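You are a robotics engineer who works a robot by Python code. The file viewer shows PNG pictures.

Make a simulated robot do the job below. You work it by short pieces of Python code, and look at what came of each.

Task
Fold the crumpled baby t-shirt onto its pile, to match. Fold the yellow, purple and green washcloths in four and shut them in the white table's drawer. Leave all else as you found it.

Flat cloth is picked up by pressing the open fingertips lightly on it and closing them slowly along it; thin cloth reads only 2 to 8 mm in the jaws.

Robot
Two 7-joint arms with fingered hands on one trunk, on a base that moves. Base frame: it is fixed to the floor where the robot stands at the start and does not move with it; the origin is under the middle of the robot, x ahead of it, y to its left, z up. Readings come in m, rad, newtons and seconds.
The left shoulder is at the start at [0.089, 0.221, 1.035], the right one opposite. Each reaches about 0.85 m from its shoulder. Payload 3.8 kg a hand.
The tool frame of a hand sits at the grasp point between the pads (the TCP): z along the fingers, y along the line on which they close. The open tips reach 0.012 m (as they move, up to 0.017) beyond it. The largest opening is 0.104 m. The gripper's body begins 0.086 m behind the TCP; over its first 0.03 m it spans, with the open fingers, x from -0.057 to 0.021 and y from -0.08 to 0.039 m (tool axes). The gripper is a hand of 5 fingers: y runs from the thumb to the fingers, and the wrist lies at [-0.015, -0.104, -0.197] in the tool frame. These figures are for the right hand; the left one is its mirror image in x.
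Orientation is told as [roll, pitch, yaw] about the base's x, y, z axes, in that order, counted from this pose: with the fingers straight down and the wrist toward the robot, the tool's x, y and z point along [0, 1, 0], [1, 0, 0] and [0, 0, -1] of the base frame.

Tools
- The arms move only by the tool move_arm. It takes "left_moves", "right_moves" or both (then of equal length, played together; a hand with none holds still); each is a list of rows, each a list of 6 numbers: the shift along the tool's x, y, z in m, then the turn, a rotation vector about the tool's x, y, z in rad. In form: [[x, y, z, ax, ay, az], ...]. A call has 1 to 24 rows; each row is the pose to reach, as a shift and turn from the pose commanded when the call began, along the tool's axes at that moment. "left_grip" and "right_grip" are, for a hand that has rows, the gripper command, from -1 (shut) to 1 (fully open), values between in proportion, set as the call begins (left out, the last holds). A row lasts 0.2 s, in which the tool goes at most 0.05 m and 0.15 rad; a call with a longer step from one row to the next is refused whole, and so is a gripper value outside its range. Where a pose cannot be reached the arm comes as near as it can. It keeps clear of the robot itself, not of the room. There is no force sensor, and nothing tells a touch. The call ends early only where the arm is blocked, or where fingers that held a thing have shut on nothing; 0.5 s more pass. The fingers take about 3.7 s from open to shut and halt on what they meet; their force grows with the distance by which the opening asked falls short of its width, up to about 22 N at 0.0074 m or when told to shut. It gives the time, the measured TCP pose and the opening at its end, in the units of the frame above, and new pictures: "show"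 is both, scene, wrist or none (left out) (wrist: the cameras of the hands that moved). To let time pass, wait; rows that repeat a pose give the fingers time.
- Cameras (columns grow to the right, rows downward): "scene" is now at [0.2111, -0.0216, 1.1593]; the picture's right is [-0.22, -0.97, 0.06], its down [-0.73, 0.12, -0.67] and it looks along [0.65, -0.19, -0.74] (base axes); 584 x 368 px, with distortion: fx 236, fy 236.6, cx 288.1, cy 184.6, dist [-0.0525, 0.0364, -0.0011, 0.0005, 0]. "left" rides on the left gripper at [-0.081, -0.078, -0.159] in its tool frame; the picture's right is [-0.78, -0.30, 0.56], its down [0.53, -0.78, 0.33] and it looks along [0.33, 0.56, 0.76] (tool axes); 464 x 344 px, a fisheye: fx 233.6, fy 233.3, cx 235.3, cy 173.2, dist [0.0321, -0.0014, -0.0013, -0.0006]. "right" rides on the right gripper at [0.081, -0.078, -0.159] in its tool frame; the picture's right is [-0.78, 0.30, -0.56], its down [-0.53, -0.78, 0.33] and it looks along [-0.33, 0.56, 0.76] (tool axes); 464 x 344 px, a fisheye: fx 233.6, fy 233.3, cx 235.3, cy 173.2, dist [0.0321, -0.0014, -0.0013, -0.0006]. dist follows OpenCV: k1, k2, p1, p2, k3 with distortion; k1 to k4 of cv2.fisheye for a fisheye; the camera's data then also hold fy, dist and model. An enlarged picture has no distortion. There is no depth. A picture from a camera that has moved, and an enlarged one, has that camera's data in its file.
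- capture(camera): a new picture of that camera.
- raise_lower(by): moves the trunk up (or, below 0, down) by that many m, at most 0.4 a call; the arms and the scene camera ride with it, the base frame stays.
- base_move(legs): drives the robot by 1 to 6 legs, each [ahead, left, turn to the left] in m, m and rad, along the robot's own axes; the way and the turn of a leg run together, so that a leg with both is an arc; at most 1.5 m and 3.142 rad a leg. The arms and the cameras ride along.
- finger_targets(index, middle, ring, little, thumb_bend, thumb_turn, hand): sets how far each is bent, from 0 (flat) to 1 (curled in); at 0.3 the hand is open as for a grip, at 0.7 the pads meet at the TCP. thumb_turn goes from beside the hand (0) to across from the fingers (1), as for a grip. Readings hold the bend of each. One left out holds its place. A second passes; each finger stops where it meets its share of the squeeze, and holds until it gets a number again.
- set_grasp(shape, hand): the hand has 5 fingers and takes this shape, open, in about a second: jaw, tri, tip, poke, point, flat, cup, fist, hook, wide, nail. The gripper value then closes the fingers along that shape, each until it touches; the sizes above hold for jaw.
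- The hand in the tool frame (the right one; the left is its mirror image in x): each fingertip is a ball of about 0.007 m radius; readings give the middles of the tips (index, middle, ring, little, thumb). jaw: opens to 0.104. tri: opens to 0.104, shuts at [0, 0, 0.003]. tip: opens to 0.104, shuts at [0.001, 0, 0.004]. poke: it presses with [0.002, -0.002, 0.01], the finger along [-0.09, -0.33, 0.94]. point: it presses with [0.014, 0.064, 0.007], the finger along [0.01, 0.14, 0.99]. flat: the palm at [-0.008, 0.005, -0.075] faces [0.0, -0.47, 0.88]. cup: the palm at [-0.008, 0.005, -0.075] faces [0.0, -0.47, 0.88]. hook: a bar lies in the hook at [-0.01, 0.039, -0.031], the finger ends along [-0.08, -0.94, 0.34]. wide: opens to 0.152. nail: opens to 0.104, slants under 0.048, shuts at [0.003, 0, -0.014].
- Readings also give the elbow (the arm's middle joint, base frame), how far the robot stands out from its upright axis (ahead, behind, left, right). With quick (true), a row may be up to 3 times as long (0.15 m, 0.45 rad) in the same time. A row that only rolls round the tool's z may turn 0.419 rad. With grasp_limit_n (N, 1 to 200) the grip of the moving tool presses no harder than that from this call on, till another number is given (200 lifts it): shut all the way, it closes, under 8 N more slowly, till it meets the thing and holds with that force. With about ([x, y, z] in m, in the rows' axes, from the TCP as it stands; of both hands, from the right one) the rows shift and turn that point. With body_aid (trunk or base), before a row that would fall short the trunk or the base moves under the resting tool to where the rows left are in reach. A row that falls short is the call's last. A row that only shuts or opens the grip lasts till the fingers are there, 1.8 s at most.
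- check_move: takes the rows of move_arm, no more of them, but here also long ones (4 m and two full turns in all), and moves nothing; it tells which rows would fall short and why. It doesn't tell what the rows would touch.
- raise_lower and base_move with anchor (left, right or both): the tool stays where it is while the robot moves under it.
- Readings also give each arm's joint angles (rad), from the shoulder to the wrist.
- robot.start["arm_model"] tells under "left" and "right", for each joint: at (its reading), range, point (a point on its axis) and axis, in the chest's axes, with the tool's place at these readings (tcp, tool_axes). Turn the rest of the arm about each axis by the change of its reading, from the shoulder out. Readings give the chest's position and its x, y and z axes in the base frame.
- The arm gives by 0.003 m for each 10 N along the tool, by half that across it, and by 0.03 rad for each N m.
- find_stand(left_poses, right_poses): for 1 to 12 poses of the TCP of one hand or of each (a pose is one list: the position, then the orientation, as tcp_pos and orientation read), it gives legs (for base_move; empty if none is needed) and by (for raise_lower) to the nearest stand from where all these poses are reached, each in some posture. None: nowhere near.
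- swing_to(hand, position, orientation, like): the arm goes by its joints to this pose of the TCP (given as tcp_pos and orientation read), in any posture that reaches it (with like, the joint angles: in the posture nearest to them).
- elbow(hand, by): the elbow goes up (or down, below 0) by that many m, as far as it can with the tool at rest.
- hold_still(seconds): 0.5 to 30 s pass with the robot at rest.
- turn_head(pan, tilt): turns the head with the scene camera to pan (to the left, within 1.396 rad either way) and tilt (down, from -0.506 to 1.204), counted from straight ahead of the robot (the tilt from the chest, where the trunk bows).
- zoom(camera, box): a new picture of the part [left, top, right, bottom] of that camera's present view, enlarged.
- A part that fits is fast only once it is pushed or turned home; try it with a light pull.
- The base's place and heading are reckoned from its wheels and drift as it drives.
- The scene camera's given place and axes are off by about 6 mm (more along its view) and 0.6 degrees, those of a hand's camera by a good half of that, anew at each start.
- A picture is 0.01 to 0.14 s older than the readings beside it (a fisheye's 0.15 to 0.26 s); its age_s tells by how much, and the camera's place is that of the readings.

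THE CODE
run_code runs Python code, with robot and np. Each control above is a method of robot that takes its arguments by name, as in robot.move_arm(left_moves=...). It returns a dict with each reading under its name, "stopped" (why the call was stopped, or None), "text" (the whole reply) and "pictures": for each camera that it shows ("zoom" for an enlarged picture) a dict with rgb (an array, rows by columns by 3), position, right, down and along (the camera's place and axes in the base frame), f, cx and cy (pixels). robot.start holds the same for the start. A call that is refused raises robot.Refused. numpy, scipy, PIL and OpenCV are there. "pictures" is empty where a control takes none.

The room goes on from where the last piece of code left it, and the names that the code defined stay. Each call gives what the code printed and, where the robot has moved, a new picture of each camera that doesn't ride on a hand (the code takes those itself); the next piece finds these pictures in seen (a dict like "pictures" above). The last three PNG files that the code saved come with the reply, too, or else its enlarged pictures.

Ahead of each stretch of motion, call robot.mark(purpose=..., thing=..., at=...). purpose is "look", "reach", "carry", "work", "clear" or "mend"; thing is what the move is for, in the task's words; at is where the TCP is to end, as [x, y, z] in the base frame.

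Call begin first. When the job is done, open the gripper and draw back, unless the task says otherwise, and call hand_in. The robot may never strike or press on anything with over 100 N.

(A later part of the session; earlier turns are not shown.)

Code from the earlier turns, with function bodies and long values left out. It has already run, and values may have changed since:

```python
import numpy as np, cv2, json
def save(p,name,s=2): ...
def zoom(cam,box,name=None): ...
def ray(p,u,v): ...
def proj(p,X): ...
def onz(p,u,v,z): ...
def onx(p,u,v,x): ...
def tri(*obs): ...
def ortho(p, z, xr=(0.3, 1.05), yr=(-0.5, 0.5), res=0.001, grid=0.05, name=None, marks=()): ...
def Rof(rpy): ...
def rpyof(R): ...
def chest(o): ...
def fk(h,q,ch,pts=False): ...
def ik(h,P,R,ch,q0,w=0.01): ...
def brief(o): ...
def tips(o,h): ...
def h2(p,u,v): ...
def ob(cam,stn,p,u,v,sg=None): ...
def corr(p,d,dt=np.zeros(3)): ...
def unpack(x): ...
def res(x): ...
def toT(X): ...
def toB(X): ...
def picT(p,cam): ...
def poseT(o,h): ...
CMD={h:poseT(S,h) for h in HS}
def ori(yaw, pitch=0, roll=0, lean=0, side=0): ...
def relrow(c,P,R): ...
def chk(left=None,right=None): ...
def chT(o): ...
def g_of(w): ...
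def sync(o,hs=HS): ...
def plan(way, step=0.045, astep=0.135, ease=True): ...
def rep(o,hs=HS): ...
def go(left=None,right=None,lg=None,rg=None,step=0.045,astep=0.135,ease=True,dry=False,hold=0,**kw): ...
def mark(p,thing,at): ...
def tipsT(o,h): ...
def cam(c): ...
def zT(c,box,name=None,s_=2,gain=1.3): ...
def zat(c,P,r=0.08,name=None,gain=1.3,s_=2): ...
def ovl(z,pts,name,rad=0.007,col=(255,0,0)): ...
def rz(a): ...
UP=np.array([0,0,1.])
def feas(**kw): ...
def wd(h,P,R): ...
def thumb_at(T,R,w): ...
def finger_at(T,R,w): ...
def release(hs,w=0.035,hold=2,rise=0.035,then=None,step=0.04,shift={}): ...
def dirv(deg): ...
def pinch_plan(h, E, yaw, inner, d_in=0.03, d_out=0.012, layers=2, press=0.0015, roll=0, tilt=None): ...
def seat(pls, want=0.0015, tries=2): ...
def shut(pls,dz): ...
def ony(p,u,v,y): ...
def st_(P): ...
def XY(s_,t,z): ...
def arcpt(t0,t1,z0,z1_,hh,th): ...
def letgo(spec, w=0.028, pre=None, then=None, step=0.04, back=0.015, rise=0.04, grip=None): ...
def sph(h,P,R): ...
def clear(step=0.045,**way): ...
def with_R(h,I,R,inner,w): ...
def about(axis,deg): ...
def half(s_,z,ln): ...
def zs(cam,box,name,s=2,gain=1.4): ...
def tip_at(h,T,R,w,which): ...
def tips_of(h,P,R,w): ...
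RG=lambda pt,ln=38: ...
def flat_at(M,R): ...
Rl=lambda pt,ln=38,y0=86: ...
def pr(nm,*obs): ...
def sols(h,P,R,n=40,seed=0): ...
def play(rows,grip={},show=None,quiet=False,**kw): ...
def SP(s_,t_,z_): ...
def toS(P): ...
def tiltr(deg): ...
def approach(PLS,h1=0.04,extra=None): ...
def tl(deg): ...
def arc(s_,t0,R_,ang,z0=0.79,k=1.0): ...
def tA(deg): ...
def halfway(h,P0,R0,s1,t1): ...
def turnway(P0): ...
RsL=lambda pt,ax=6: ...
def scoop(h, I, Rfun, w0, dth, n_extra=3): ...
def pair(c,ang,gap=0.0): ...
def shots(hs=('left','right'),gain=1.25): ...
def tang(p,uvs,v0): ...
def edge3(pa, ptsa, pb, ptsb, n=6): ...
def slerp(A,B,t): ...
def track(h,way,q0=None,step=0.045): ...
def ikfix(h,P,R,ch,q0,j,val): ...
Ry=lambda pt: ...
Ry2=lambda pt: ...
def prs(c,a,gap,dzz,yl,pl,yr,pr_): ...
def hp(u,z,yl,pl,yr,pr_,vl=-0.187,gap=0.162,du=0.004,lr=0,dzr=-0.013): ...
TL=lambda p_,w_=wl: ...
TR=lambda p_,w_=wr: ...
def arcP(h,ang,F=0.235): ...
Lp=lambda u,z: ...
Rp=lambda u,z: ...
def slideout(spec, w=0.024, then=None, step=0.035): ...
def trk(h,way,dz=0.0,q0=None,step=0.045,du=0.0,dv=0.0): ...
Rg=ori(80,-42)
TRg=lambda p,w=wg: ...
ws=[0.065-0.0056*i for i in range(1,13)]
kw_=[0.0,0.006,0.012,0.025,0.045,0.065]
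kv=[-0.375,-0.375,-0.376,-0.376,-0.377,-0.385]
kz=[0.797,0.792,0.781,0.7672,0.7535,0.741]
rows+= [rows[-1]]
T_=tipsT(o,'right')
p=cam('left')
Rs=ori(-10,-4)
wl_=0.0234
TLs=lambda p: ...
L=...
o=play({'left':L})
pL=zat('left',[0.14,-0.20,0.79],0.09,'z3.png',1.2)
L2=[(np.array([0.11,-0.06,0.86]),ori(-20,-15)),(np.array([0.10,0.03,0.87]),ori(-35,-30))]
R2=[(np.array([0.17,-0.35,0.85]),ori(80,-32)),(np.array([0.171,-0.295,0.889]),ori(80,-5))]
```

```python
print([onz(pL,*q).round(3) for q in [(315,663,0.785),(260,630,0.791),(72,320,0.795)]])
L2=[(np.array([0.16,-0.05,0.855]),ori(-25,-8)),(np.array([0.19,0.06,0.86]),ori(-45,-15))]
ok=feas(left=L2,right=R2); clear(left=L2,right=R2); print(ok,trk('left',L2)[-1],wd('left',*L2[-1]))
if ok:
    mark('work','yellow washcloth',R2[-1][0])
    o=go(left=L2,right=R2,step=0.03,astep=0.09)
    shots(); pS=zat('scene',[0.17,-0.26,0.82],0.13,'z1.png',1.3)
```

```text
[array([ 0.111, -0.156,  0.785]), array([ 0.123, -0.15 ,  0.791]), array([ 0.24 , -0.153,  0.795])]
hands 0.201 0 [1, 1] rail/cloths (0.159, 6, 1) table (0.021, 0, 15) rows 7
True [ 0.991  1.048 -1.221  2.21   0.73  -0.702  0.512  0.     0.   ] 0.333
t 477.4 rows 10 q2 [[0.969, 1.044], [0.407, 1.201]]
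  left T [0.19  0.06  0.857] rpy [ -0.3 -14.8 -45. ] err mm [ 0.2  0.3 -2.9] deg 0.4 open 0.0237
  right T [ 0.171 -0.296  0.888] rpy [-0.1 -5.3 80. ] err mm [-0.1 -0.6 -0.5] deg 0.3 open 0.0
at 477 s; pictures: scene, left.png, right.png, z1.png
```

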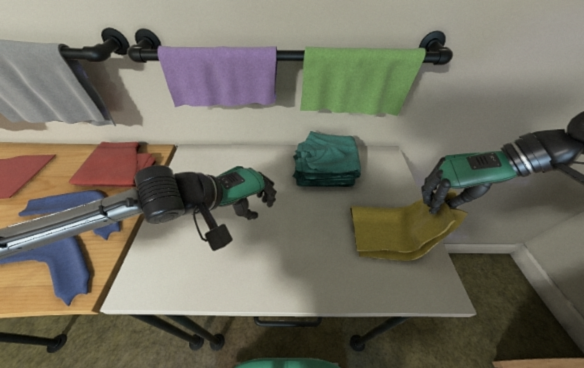

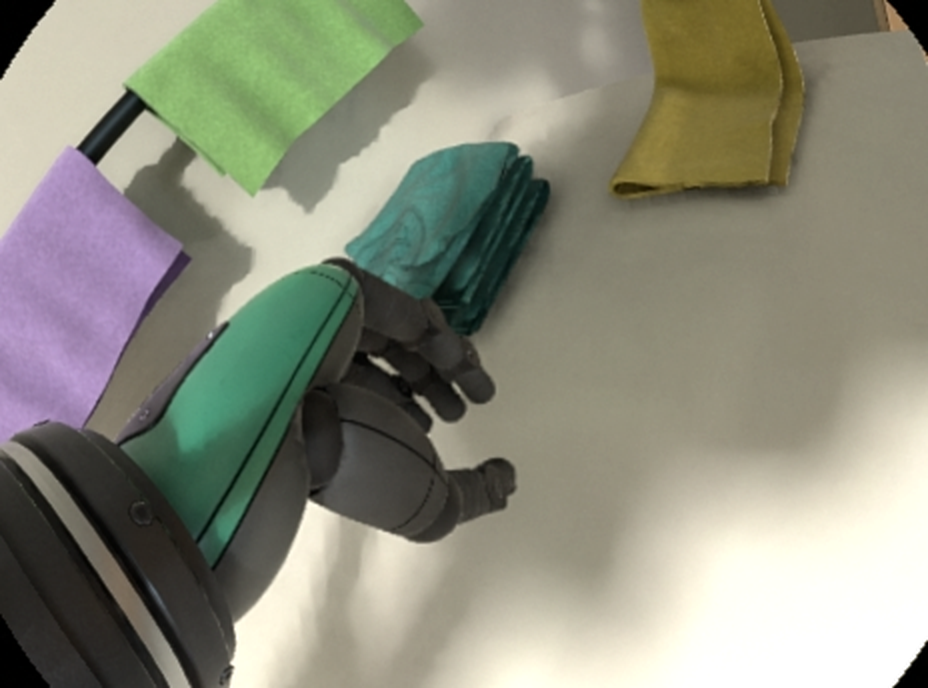

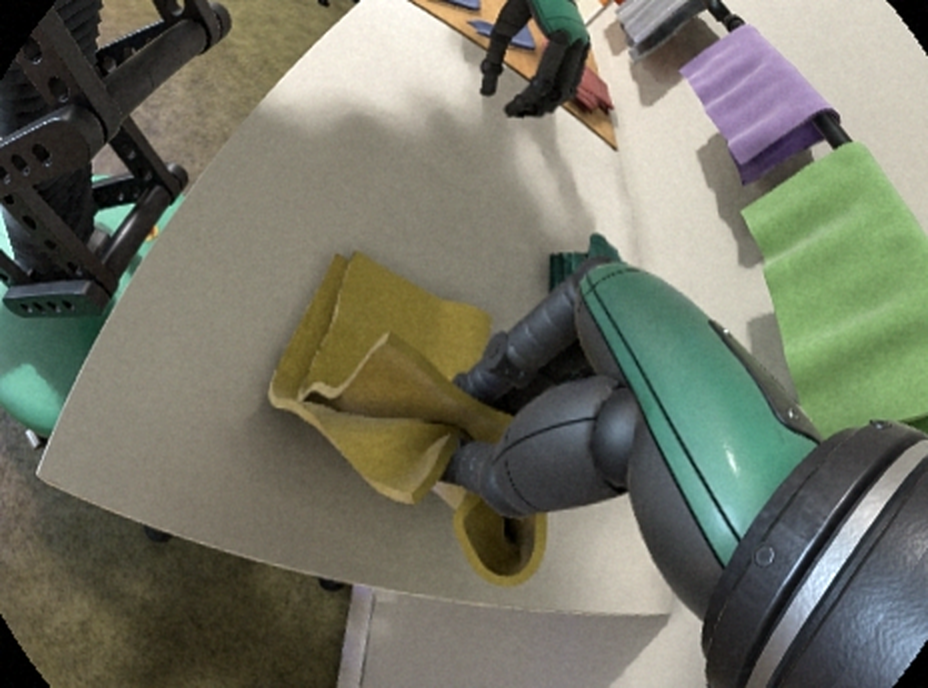

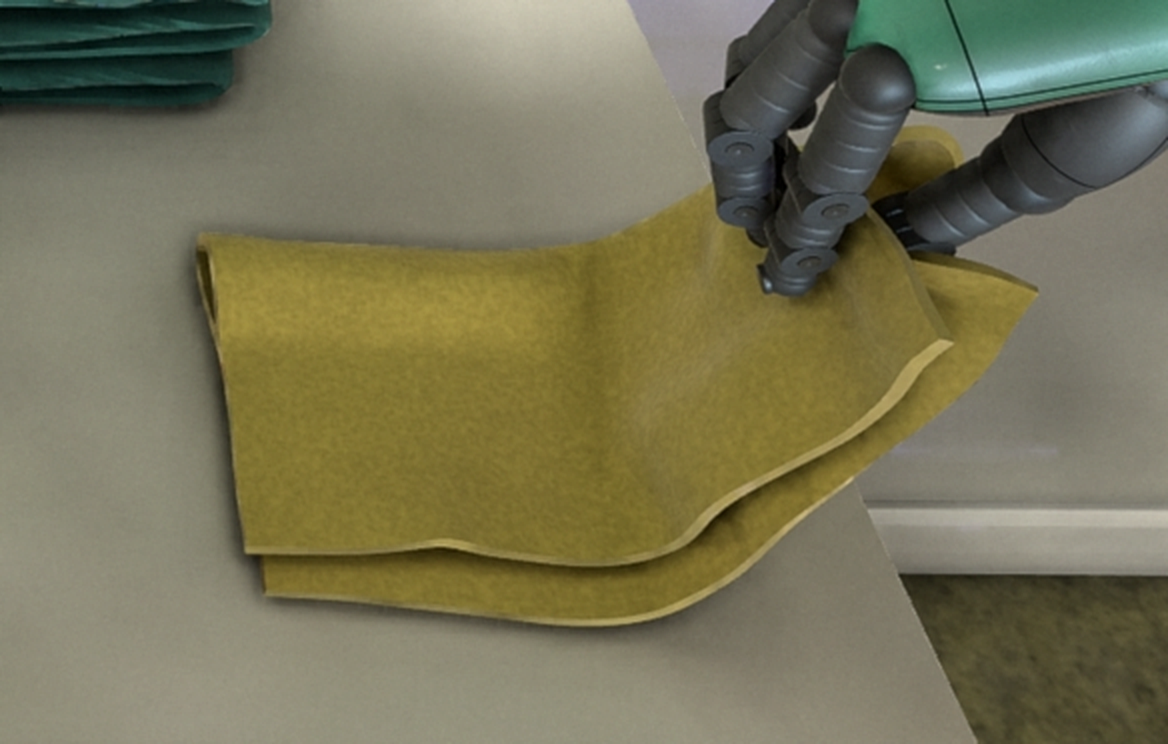

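```python
print([onz(pS,*q).round(3) for q in [(266,596,0.785),(247,553,0.791),(203,237,0.797)]])
R3=[(np.array([0.172,-0.286,0.872]),ori(80,6)),(np.array([0.173,-0.258,0.850]),ori(81,20)),(np.array([0.174,-0.225,0.838]),ori(82,30))]
print(feas(right=R3),trk('right',R3)[-1]); clear(right=R3)
mark('work','yellow washcloth',R3[-1][0])
o=go(right=R3,step=0.02,astep=0.09)
shots(); pS=zat('scene',[0.17,-0.22,0.81],0.12,'z1.png',1.3)
```

```text
[array([ 0.111, -0.155,  0.785]), array([ 0.122, -0.15 ,  0.791]), array([ 0.239, -0.154,  0.797])]
True [ 0.835  0.828 -0.766  1.889  1.142 -1.705 -0.652  0.     0.   ]
hands 0.163 5 [1, 2] rail/cloths (0.152, 5, 12) table (0.047, 5, 9) rows 6
t 479.4 rows 8 q2 [[0.838, 0.833]]
  right T [ 0.173 -0.224  0.837] rpy [ 0.2 30.  82.2] err mm [-0.7  0.5 -1.2] deg 0.2 open 0.0
at 480 s; pictures: scene, left.png, right.png, z1.png
```

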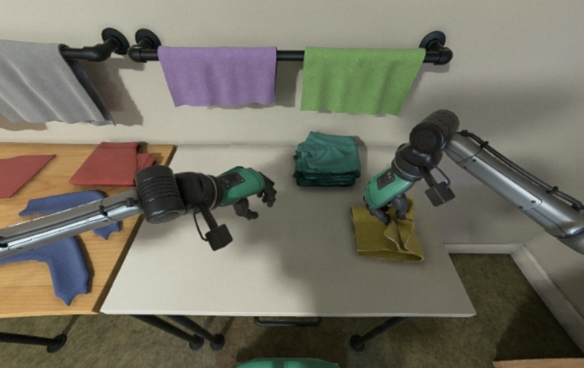

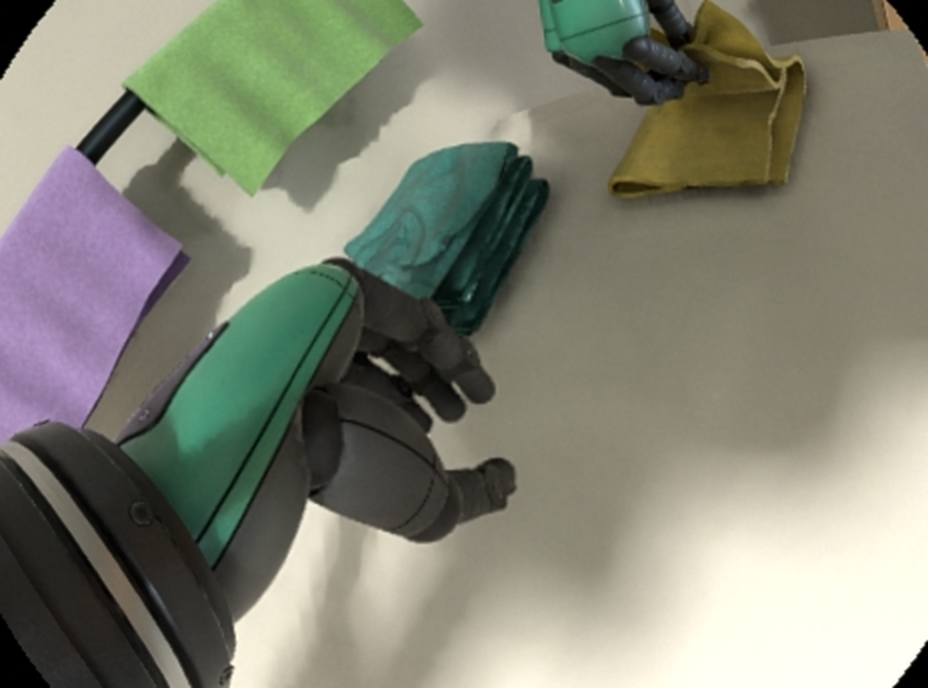

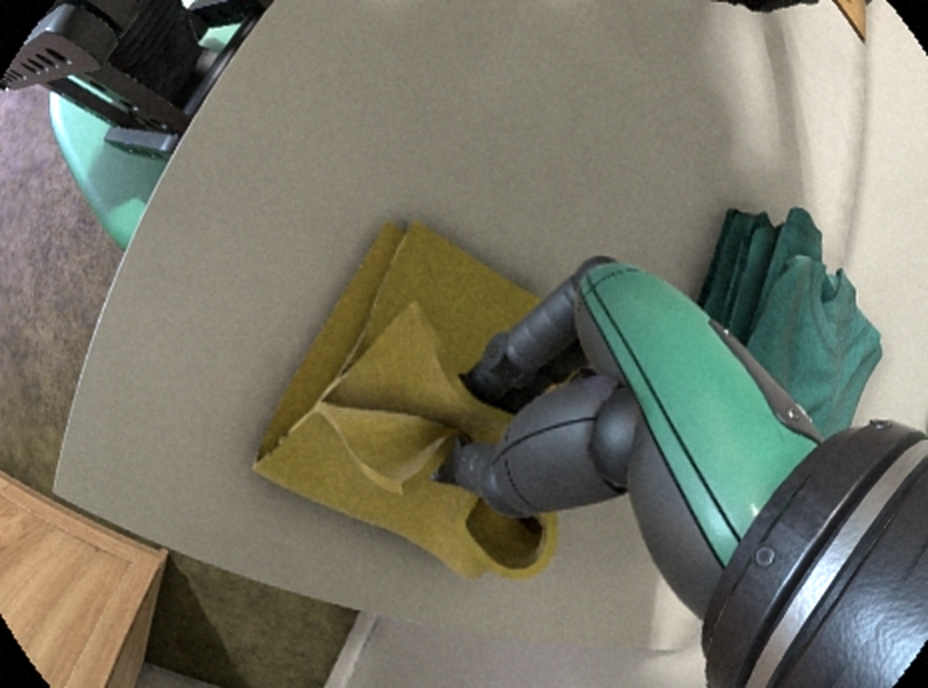

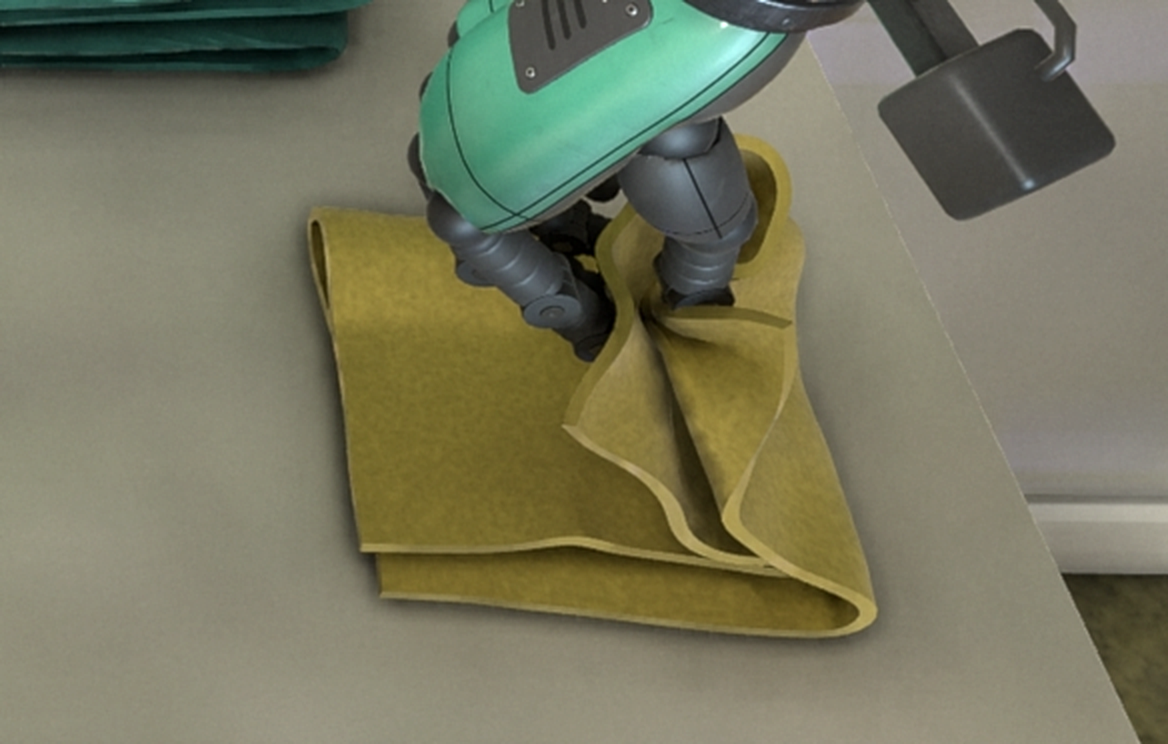

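```python
print([onz(pS,*q).round(3) for q in [(382,596,0.785),(362,549,0.791),(312,212,0.797),(875,612,0.793),(802,250,0.80)]])
R4=[(np.array([0.174,-0.205,0.832]),ori(83,38)),(np.array([0.174,-0.189,0.826]),ori(84,47))]
ok=feas(right=R4); print(ok,trk('right',R4)[-1]); clear(right=R4)
if ok:
    mark('work','yellow washcloth',R4[-1][0])
    o=go(right=R4,step=0.015,astep=0.08)
    print(tipsT(o,'right').round(3))
    shots(); pS=zat('scene',[0.17,-0.22,0.81],0.12,'z1.png',1.3)
```

```text
[array([ 0.111, -0.155,  0.785]), array([ 0.123, -0.15 ,  0.791]), array([ 0.239, -0.153,  0.797]), array([ 0.104, -0.291,  0.793]), array([ 0.223, -0.309,  0.8  ])]
True [ 0.976  0.604 -1.009  1.781  0.918 -1.91  -0.541  0.     0.   ]
hands 0.105 2 [1, 2] rail/cloths (0.145, 2, 12) table (0.02, 2, 9) rows 3
t 481.0 rows 5 q2 [[1.058, 0.637]]
  right T [ 0.174 -0.188  0.826] rpy [ 0.2 47.1 84.4] err mm [-0.1  0.7 -0. ] deg 0.3 open 0.0
[[ 0.168 -0.189  0.821]
 [ 0.185 -0.19   0.82 ]
 [ 0.202 -0.191  0.825]
 [ 0.217 -0.183  0.833]
 [ 0.173 -0.201  0.833]]
at 481 s; pictures: scene, left.png, right.png, z1.png
```

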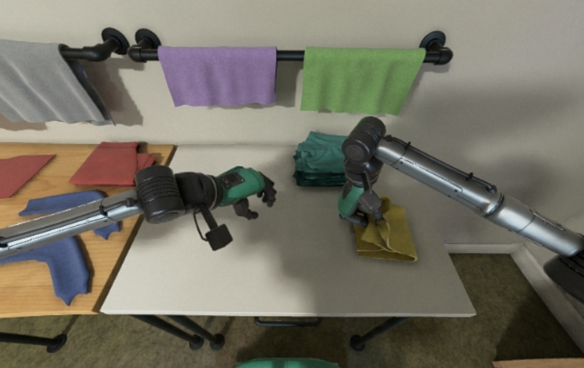

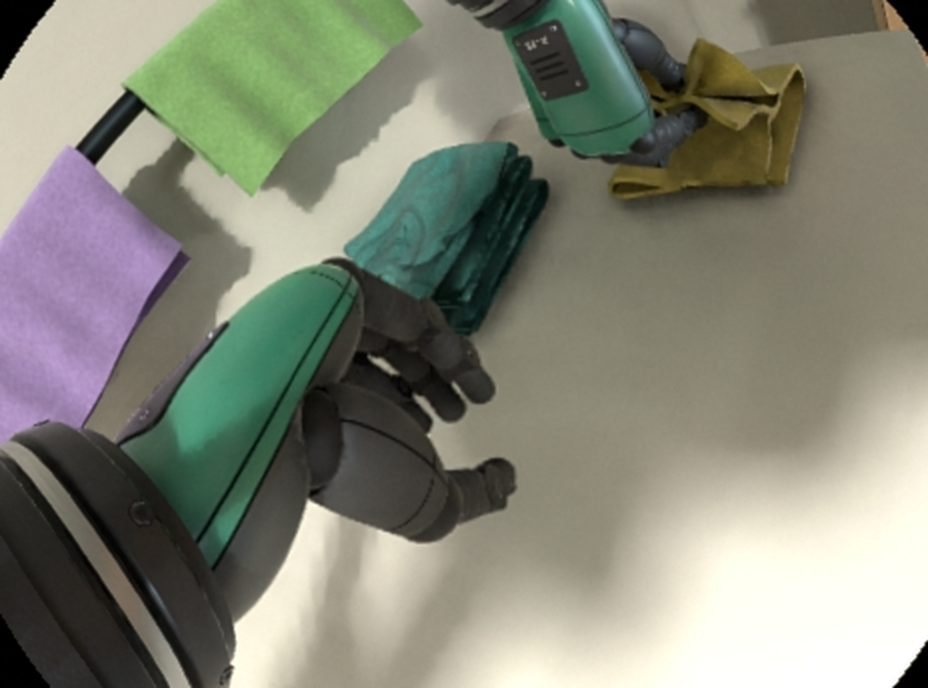

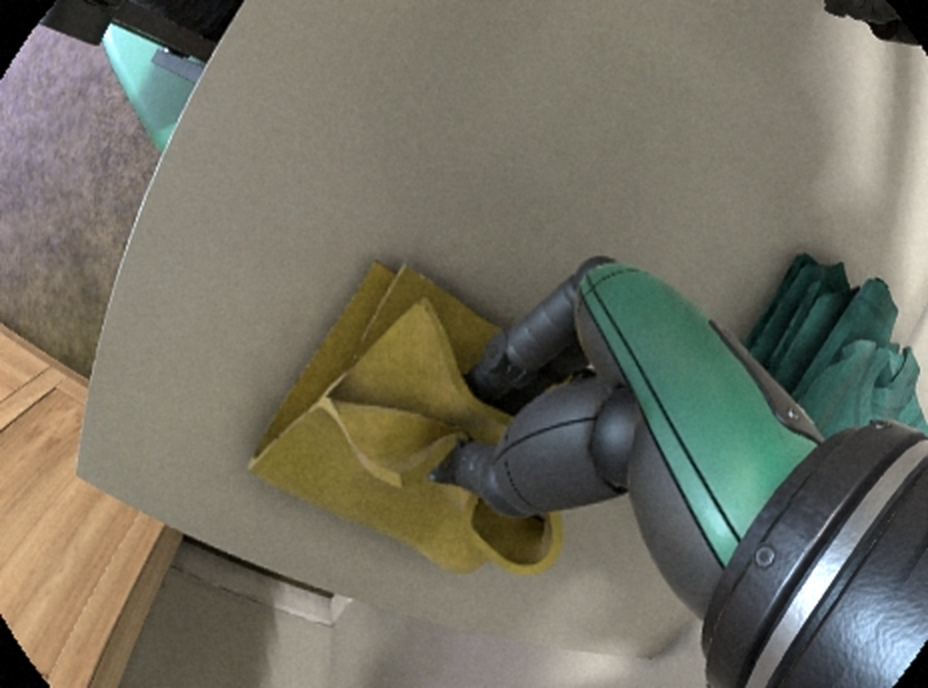

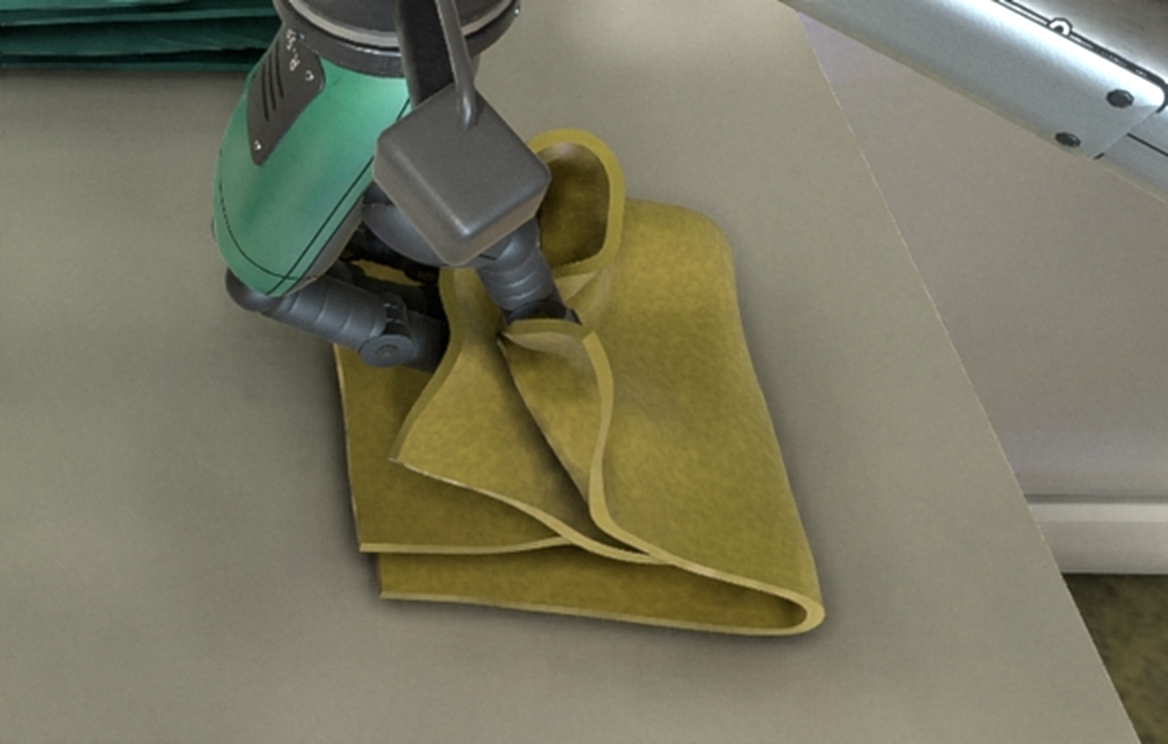

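```python
P,R=CMD['right']; y=R[:,1]; w=0.028
rows=[(P-y*min(w,0.0056*i+0.005)/2+y*0.0025+UP*(-0.001*i),R) for i in range(1,5)]; Q=rows[-1][0]
rows+=[(Q+np.array(d),ori(84,pt)) for d,pt in [((0,0.012,-0.002),47),((0,0.03,-0.001),46),((0,0.05,0.005),43),((0,0.064,0.02),38),((0,0.068,0.045),31)]]
Lw=plan({'left':[(np.array([0.21,0.14,0.90]),ori(-40,-15))]},0.015)['left']; Lw=(Lw+[Lw[-1]]*9)[:9]
print(len(rows),len(Lw),chk(left=Lw,right=rows)[:100])
clear(left=[Lw[3],Lw[-1]],right=[rows[3],rows[-2]])
mark('clear','yellow washcloth',rows[-1][0])
o=play({'left':Lw,'right':rows},{'right':w})
shots(); pS=zat('scene',[0.17,-0.22,0.81],0.12,'z1.png',1.3)
```

```text
9 9 every row is in reach
left fingertips at the last pose, as now bent (base frame): [[0.669, 0.142, 0.
hands 0.13 0 [1, 2] rail/cloths (0.133, 3, 1) table (0.021, 0, 9) rows 4
t 483.6 rows 9 q2 [[1.052, 1.279], [1.098, 0.639]]
  left T [0.21  0.14  0.897] rpy [ -0.3 -14.9 -40. ] err mm [ 0.2  0.2 -3.2] deg 0.3 open 0.0237
  right T [ 0.173 -0.128  0.874] rpy [-0.1 30.9 84.2] err mm [-0.6  0.2 -0.8] deg 0.3 open 0.0281
at 484 s; pictures: scene, left.png, right.png, z1.png
```

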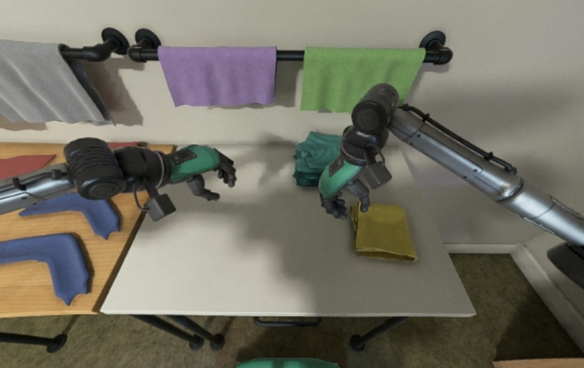

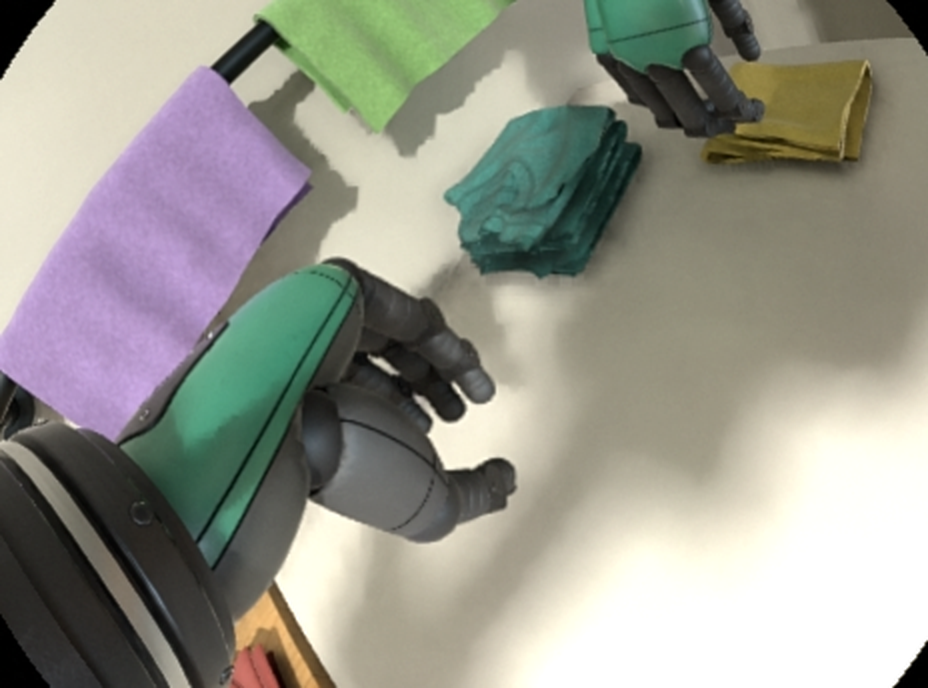

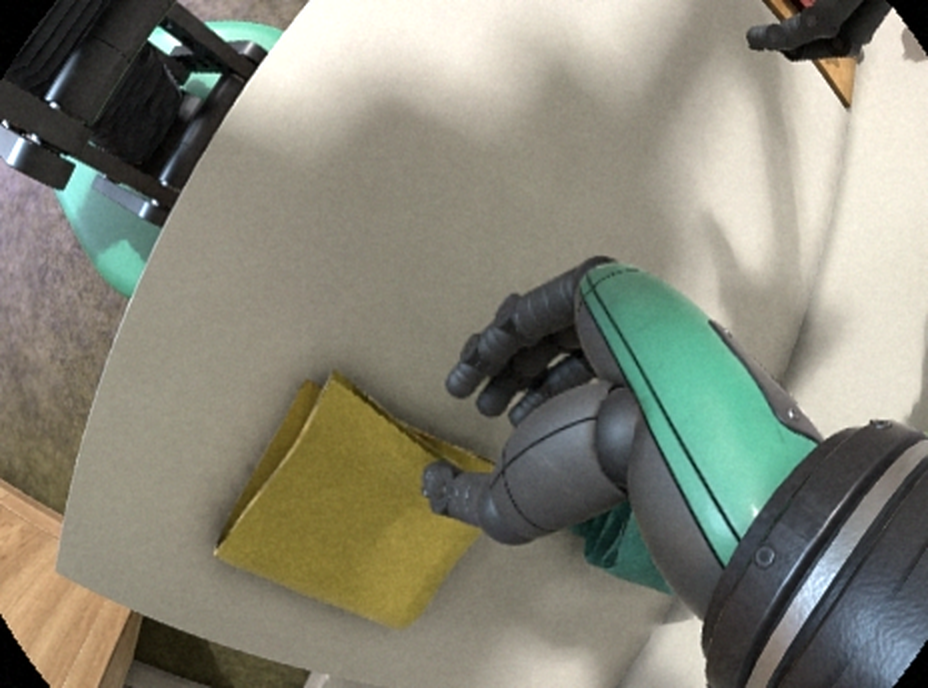

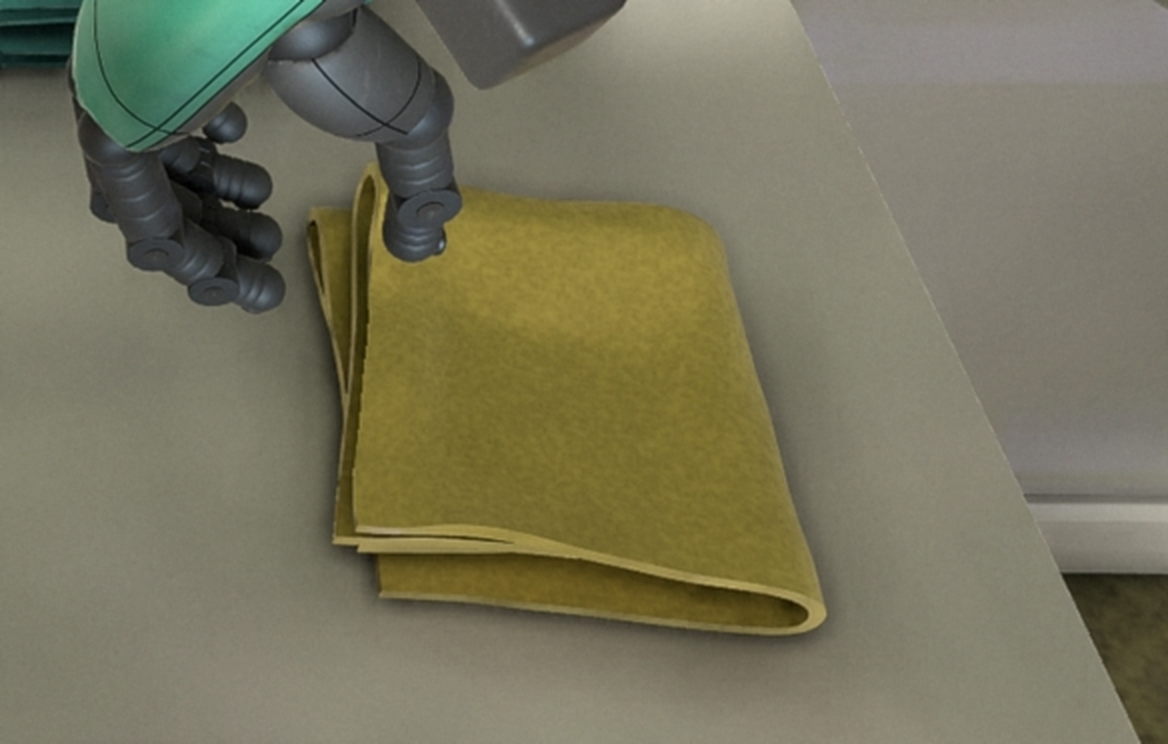

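```python
print([onz(pS,*q).round(3) for q in [(382,596,0.785),(357,527,0.80),(335,543,0.796),(312,212,0.795),(370,166,0.812),(824,612,0.793),(718,235,0.803)]])
wS=0.06
for y0,y1 in ((95,5),(105,15),(115,25)):
    way=[(np.array([0.172,-0.195,0.86]),ori(y0-3,10)),(np.array([0.172,-0.215,0.805]),ori(y0,0)),(np.array([0.12,-0.07,0.805]),ori((y0+y1)/2,0)),(np.array([0.035,0.09,0.805]),ori(y1,0)),(np.array([0.05,0.09,0.86]),ori(y1,-5))]
    t=trk('right',way); print(y0,feas(right=way),t[:,7].max().round(4),'qmin',t[:,:7].min(0).round(2),'qmax',t[:,:7].max(0).round(2))
qR=t[-1,:7]
def railway(h,v,pt,ptend=-40):
    s=1 if h=='right' else -1; R=ori(10*s,pt,side=6*s); z=R[:,2]; C=np.array([0.4186,v,1.0814])
    return [(C-z*0.09+np.array([-0.04,0,0]),R),(C-z*0.04,R),(C,R),(C-z*0.03,R),(np.array([0.385,v,1.20]),ori(10*s,(pt+ptend)/2,side=6*s)),(np.array([0.30,v,1.19]),ori(12*s,ptend,side=4*s))]
for dz in (0,0.06,0.12):
  for nm,vl,vr,pt in (('purple',0.24,0.058,-8),('green',-0.06,-0.245,-45)):
    for h,v in (('left',vl),('right',vr)):
        t=trk(h,railway(h,v,pt),dz,du=-dz*0.22); print(dz,nm,h,t[:,7].max().round(4),t[:,8].max().round(3),'qmin',t[:,:7].min(0).round(2),'qmax',t[:,:7].max(0).round(2))
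```

```text
[array([ 0.111, -0.154,  0.785]), array([ 0.125, -0.146,  0.8  ]), array([ 0.122, -0.14 ,  0.796]), array([ 0.24 , -0.154,  0.795]), array([ 0.247, -0.171,  0.812]), array([ 0.104, -0.276,  0.793]), array([ 0.226, -0.282,  0.803])]
95 True 0.0 qmin [ 0.34  0.05 -1.22  1.75 -0.41 -1.9  -1.2 ] qmax [ 1.06  1.05 -0.69  2.32  1.67 -1.02  1.  ]
105 True 0.0 qmin [ 0.35  0.11 -1.19  1.68 -0.29 -1.8  -1.35] qmax [ 1.07  1.   -0.71  2.3   1.69 -1.07  0.87]
115 True 0.0 qmin [ 0.37  0.18 -1.17  1.64 -0.16 -1.73 -1.45] qmax [ 1.08  0.95 -0.74  2.29  1.7  -1.1   0.74]
0 purple left 0.0 0.0 qmin [ 1.09  0.8  -1.13  1.33  0.94 -1.36  0.3 ] qmax [ 1.71  1.38 -0.9   2.24  1.47 -0.67  0.85]
0 purple right 0.0 0.0 qmin [ 1.13  0.04 -1.    1.07  0.27 -1.91 -0.38] qmax [ 1.68  0.62 -0.8   1.94  1.28 -1.35  1.06]
0 green left 0.0 0.0 qmin [ 1.07  0.3  -1.2   1.66  0.   -1.47  0.46] qmax [ 1.58  1.27 -1.01  2.35  0.96 -0.68  1.29]
0 green right 0.0 0.0 qmin [ 0.56  0.68 -0.96  1.86  0.56 -1.76 -0.41] qmax [ 1.11  1.21  0.01  2.19  1.5  -0.76  0.55]
0.06 purple left 0.0 0.0 qmin [ 1.    0.8  -1.19  1.33  0.73 -1.23  0.29] qmax [ 1.6   1.4  -0.93  2.18  1.39 -0.56  0.98]
0.06 purple right 0.0 0.0 qmin [ 1.06  0.04 -1.04  1.05  0.12 -1.81 -0.45] qmax [ 1.54  0.61 -0.83  1.96  1.19 -1.26  1.06]
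0.06 green left 0.0 0.0 qmin [ 0.97  0.28 -1.18  1.58 -0.16 -1.4   0.46] qmax [ 1.39  1.19 -1.02  2.29  0.82 -0.58  1.29]
0.06 green right 0.0 0.0 qmin [ 0.45  0.67 -1.02  1.79  0.45 -1.63 -0.48] qmax [ 1.03  1.45 -0.15  2.17  1.46 -0.57  0.74]
0.12 purple left 0.0 0.0 qmin [ 0.92  0.77 -1.23  1.26  0.49 -1.11  0.29] qmax [ 1.49  1.37 -0.92  2.15  1.31 -0.46  1.11]
0.12 purple right 0.0 0.0 qmin [ 1.    0.01 -1.1   0.98 -0.02 -1.7  -0.53] qmax [ 1.42  0.57 -0.86  1.93  1.11 -1.15  1.06]
0.12 green left 0.0 0.0 qmin [ 0.86  0.23 -1.2   1.47 -0.34 -1.29  0.44] qmax [ 1.2   1.1  -0.98  2.21  0.72 -0.48  1.28]
0.12 green right 0.0 0.0 qmin [ 0.36  0.63 -1.08  1.68  0.36 -1.51 -0.55] qmax [ 0.98  1.43 -0.21  2.14  1.39 -0.43  0.74]
at 484 s; pictures: scene
```

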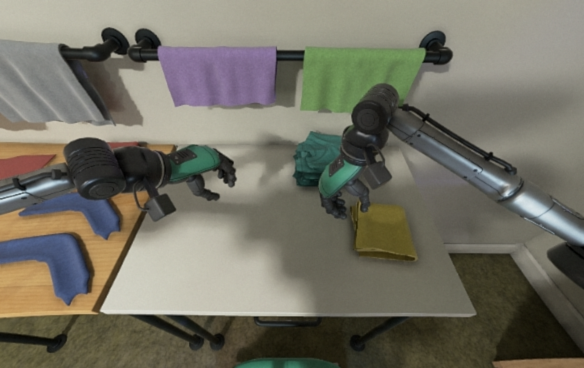

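```python
Rp0=ori(100,0)
Rr=[(np.array([0.170,-0.19,0.865]),ori(95,14)),(np.array([0.168,-0.216,0.83]),Rp0),(np.array([0.168,-0.216,0.8045]),Rp0)]
L=[(np.array([0.225,0.18,0.97]),ori(-30,-15)),(np.array([0.25,0.22,1.06]),ori(-20,-14)),(np.array([0.27,0.235,1.10]),ori(-15,-13))]
print(feas(left=L,right=Rr)); clear(left=L,right=Rr)
mark('reach','yellow washcloth',Rr[-1][0])
o=go(left=L,right=Rr,rg=wS,step=0.035,astep=0.1)
print(tipsT(o,'right').round(3))
pR=zat('right',[0.17,-0.216,0.80],0.09,'z2.png',1.3); pS=zat('scene',[0.17,-0.22,0.81],0.12,'z1.png',1.3)
```

```text
True
hands 0.175 0 [1, 2] rail/cloths (0.091, 6, 1) table (0.034, 6, 9) rows 7
t 485.9 rows 9 q2 [[1.44, 1.239], [0.707, 0.979]]
  left T [0.269 0.236 1.097] rpy [ -0.3 -12.7 -15. ] err mm [-0.6  1.5 -3. ] deg 0.4 open 0.0237
  right T [ 0.168 -0.216  0.806] rpy [ -0.1  -0.1 100.1] err mm [-0.3  0.1  1.3] deg 0.2 open 0.0589
[[ 0.155 -0.18   0.802]
 [ 0.173 -0.178  0.802]
 [ 0.188 -0.174  0.805]
 [ 0.202 -0.169  0.818]
 [ 0.175 -0.253  0.803]]
at 486 s; pictures: scene, z2.png, z1.png
```

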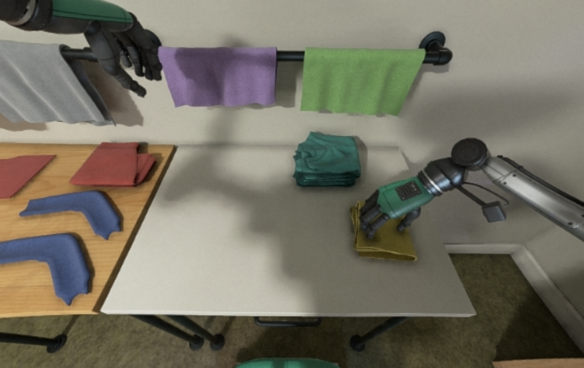

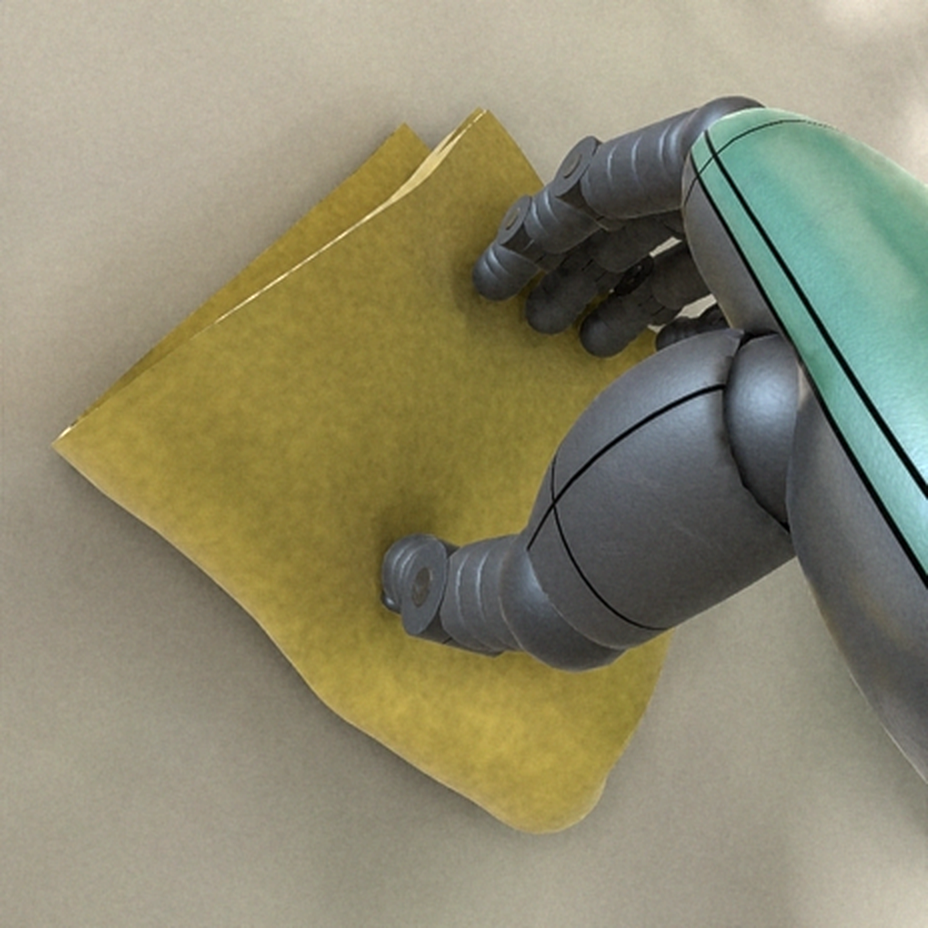

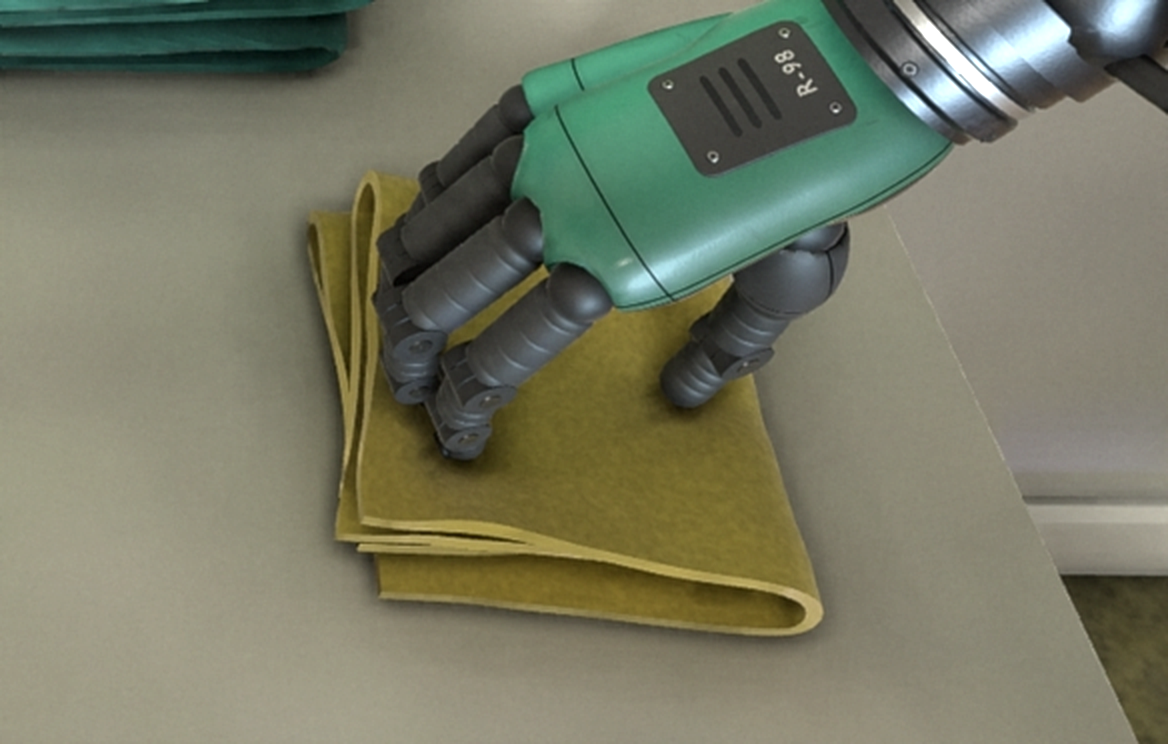

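```python
P0=np.array([0.168,-0.216,0.803]); P1=np.array([0.042,0.096,0.803])
sl=lambda f:(P0+(P1-P0)*np.array([f**1.3,f,1]),ori(100-87*f,0))
mark('carry','yellow washcloth',P1)
o=go(right=[sl(0.15),sl(0.3)],step=0.022,astep=0.1)
pR=zat('right',sl(0.3)[0],0.10,'z2.png',1.3); pS=zat('scene',sl(0.3)[0],0.12,'z1.png',1.3)
```

```text
t 487.6 rows 6 q2 [[0.599, 0.97]]
  right T [ 0.143 -0.123  0.806] rpy [-0.3 -0.1 74.1] err mm [ 1.1 -0.5  3. ] deg 0.4 open 0.0595
at 488 s; pictures: scene, z2.png, z1.png
```

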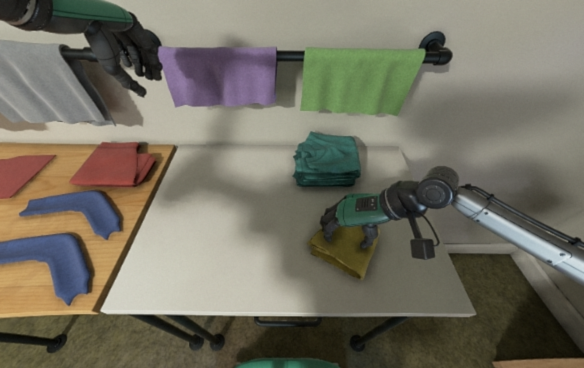

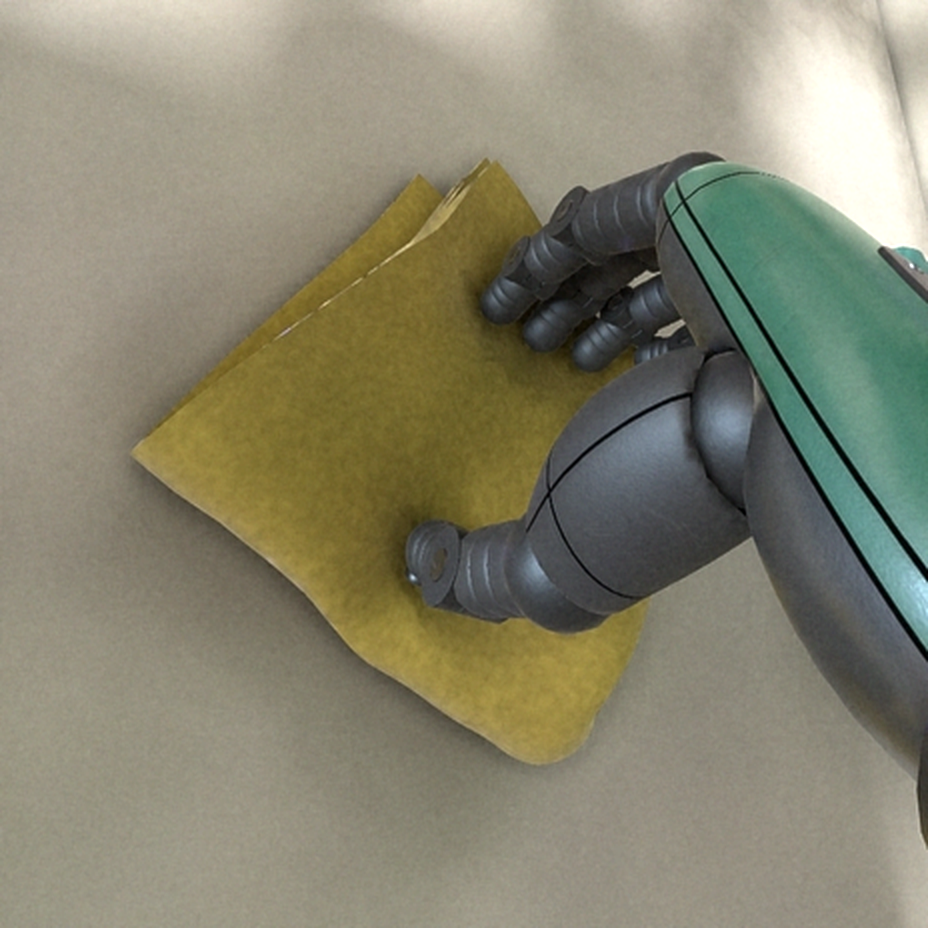

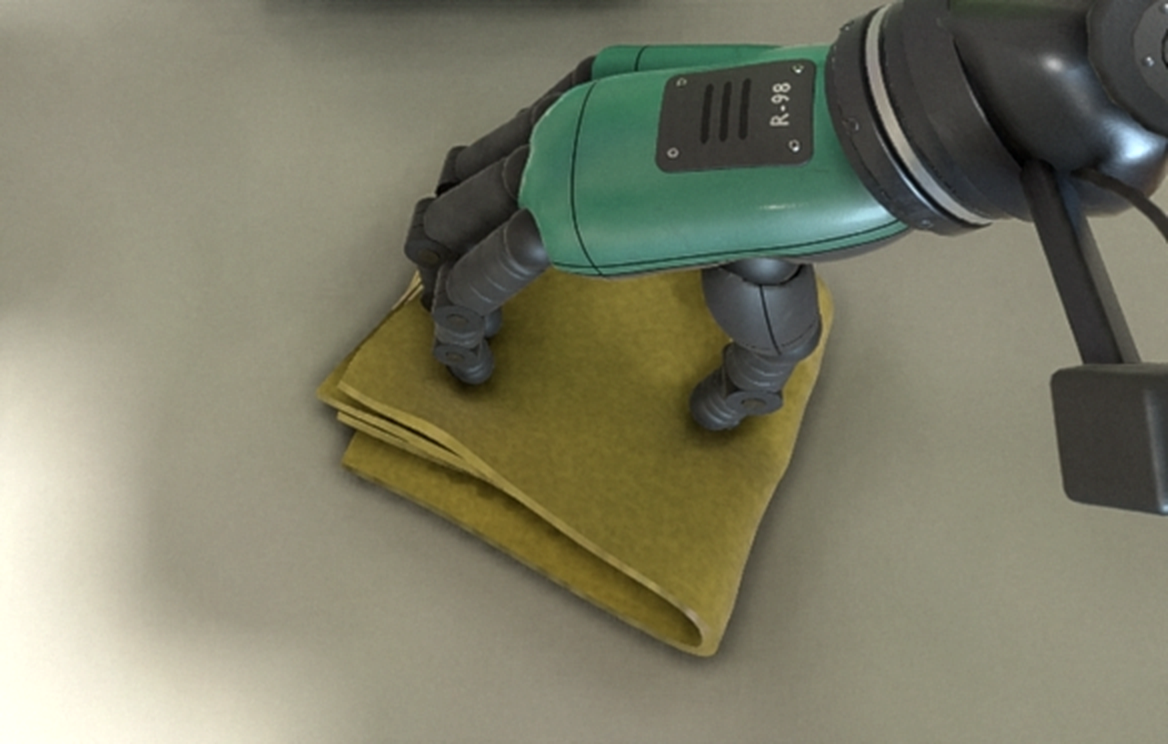

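```python
P0=np.array([0.168,-0.216,0.804]); P1=np.array([0.046,0.096,0.804])
mark('carry','yellow washcloth',P1)
o=go(right=[sl(0.5),sl(0.75),sl(1.0)],step=0.028,astep=0.11)
Rr=[(P1+np.array([0.002,0,0.02]),ori(13,0)),(np.array([0.10,0.09,0.90]),ori(13,-6)),(np.array([0.20,0.07,1.03]),ori(12,-11)),(np.array([0.27,0.06,1.10]),ori(12,-12,side=3))]
print(feas(right=Rr)); clear(right=Rr)
mark('reach','purple washcloth',[0.4186,0.058,1.0814])
o=go(right=Rr,rg=0.046,step=0.045)
shots(); pS=zat('scene',[0.05,0.09,0.79],0.12,'z1.png',1.3)
```

```text
t 490.3 rows 11 q2 [[0.424, 0.143]]
  right T [0.047 0.096 0.808] rpy [ 0.1 -0.6 13.1] err mm [ 0.8 -0.4  4.3] deg 0.6 open 0.0601
True
hands 0.019 8 [5, 5] rail/cloths (0.09, 9, 9) table (0.055, 0, 9) rows 10
t 493.1 rows 10 q2 [[1.374, 0.175]]
  right T [0.269 0.06  1.099] rpy [  2.9 -12.6  11.7] err mm [-1.2 -0.1 -0.6] deg 0.3 open 0.0445
at 493 s; pictures: scene, left.png, right.png, z1.png
```

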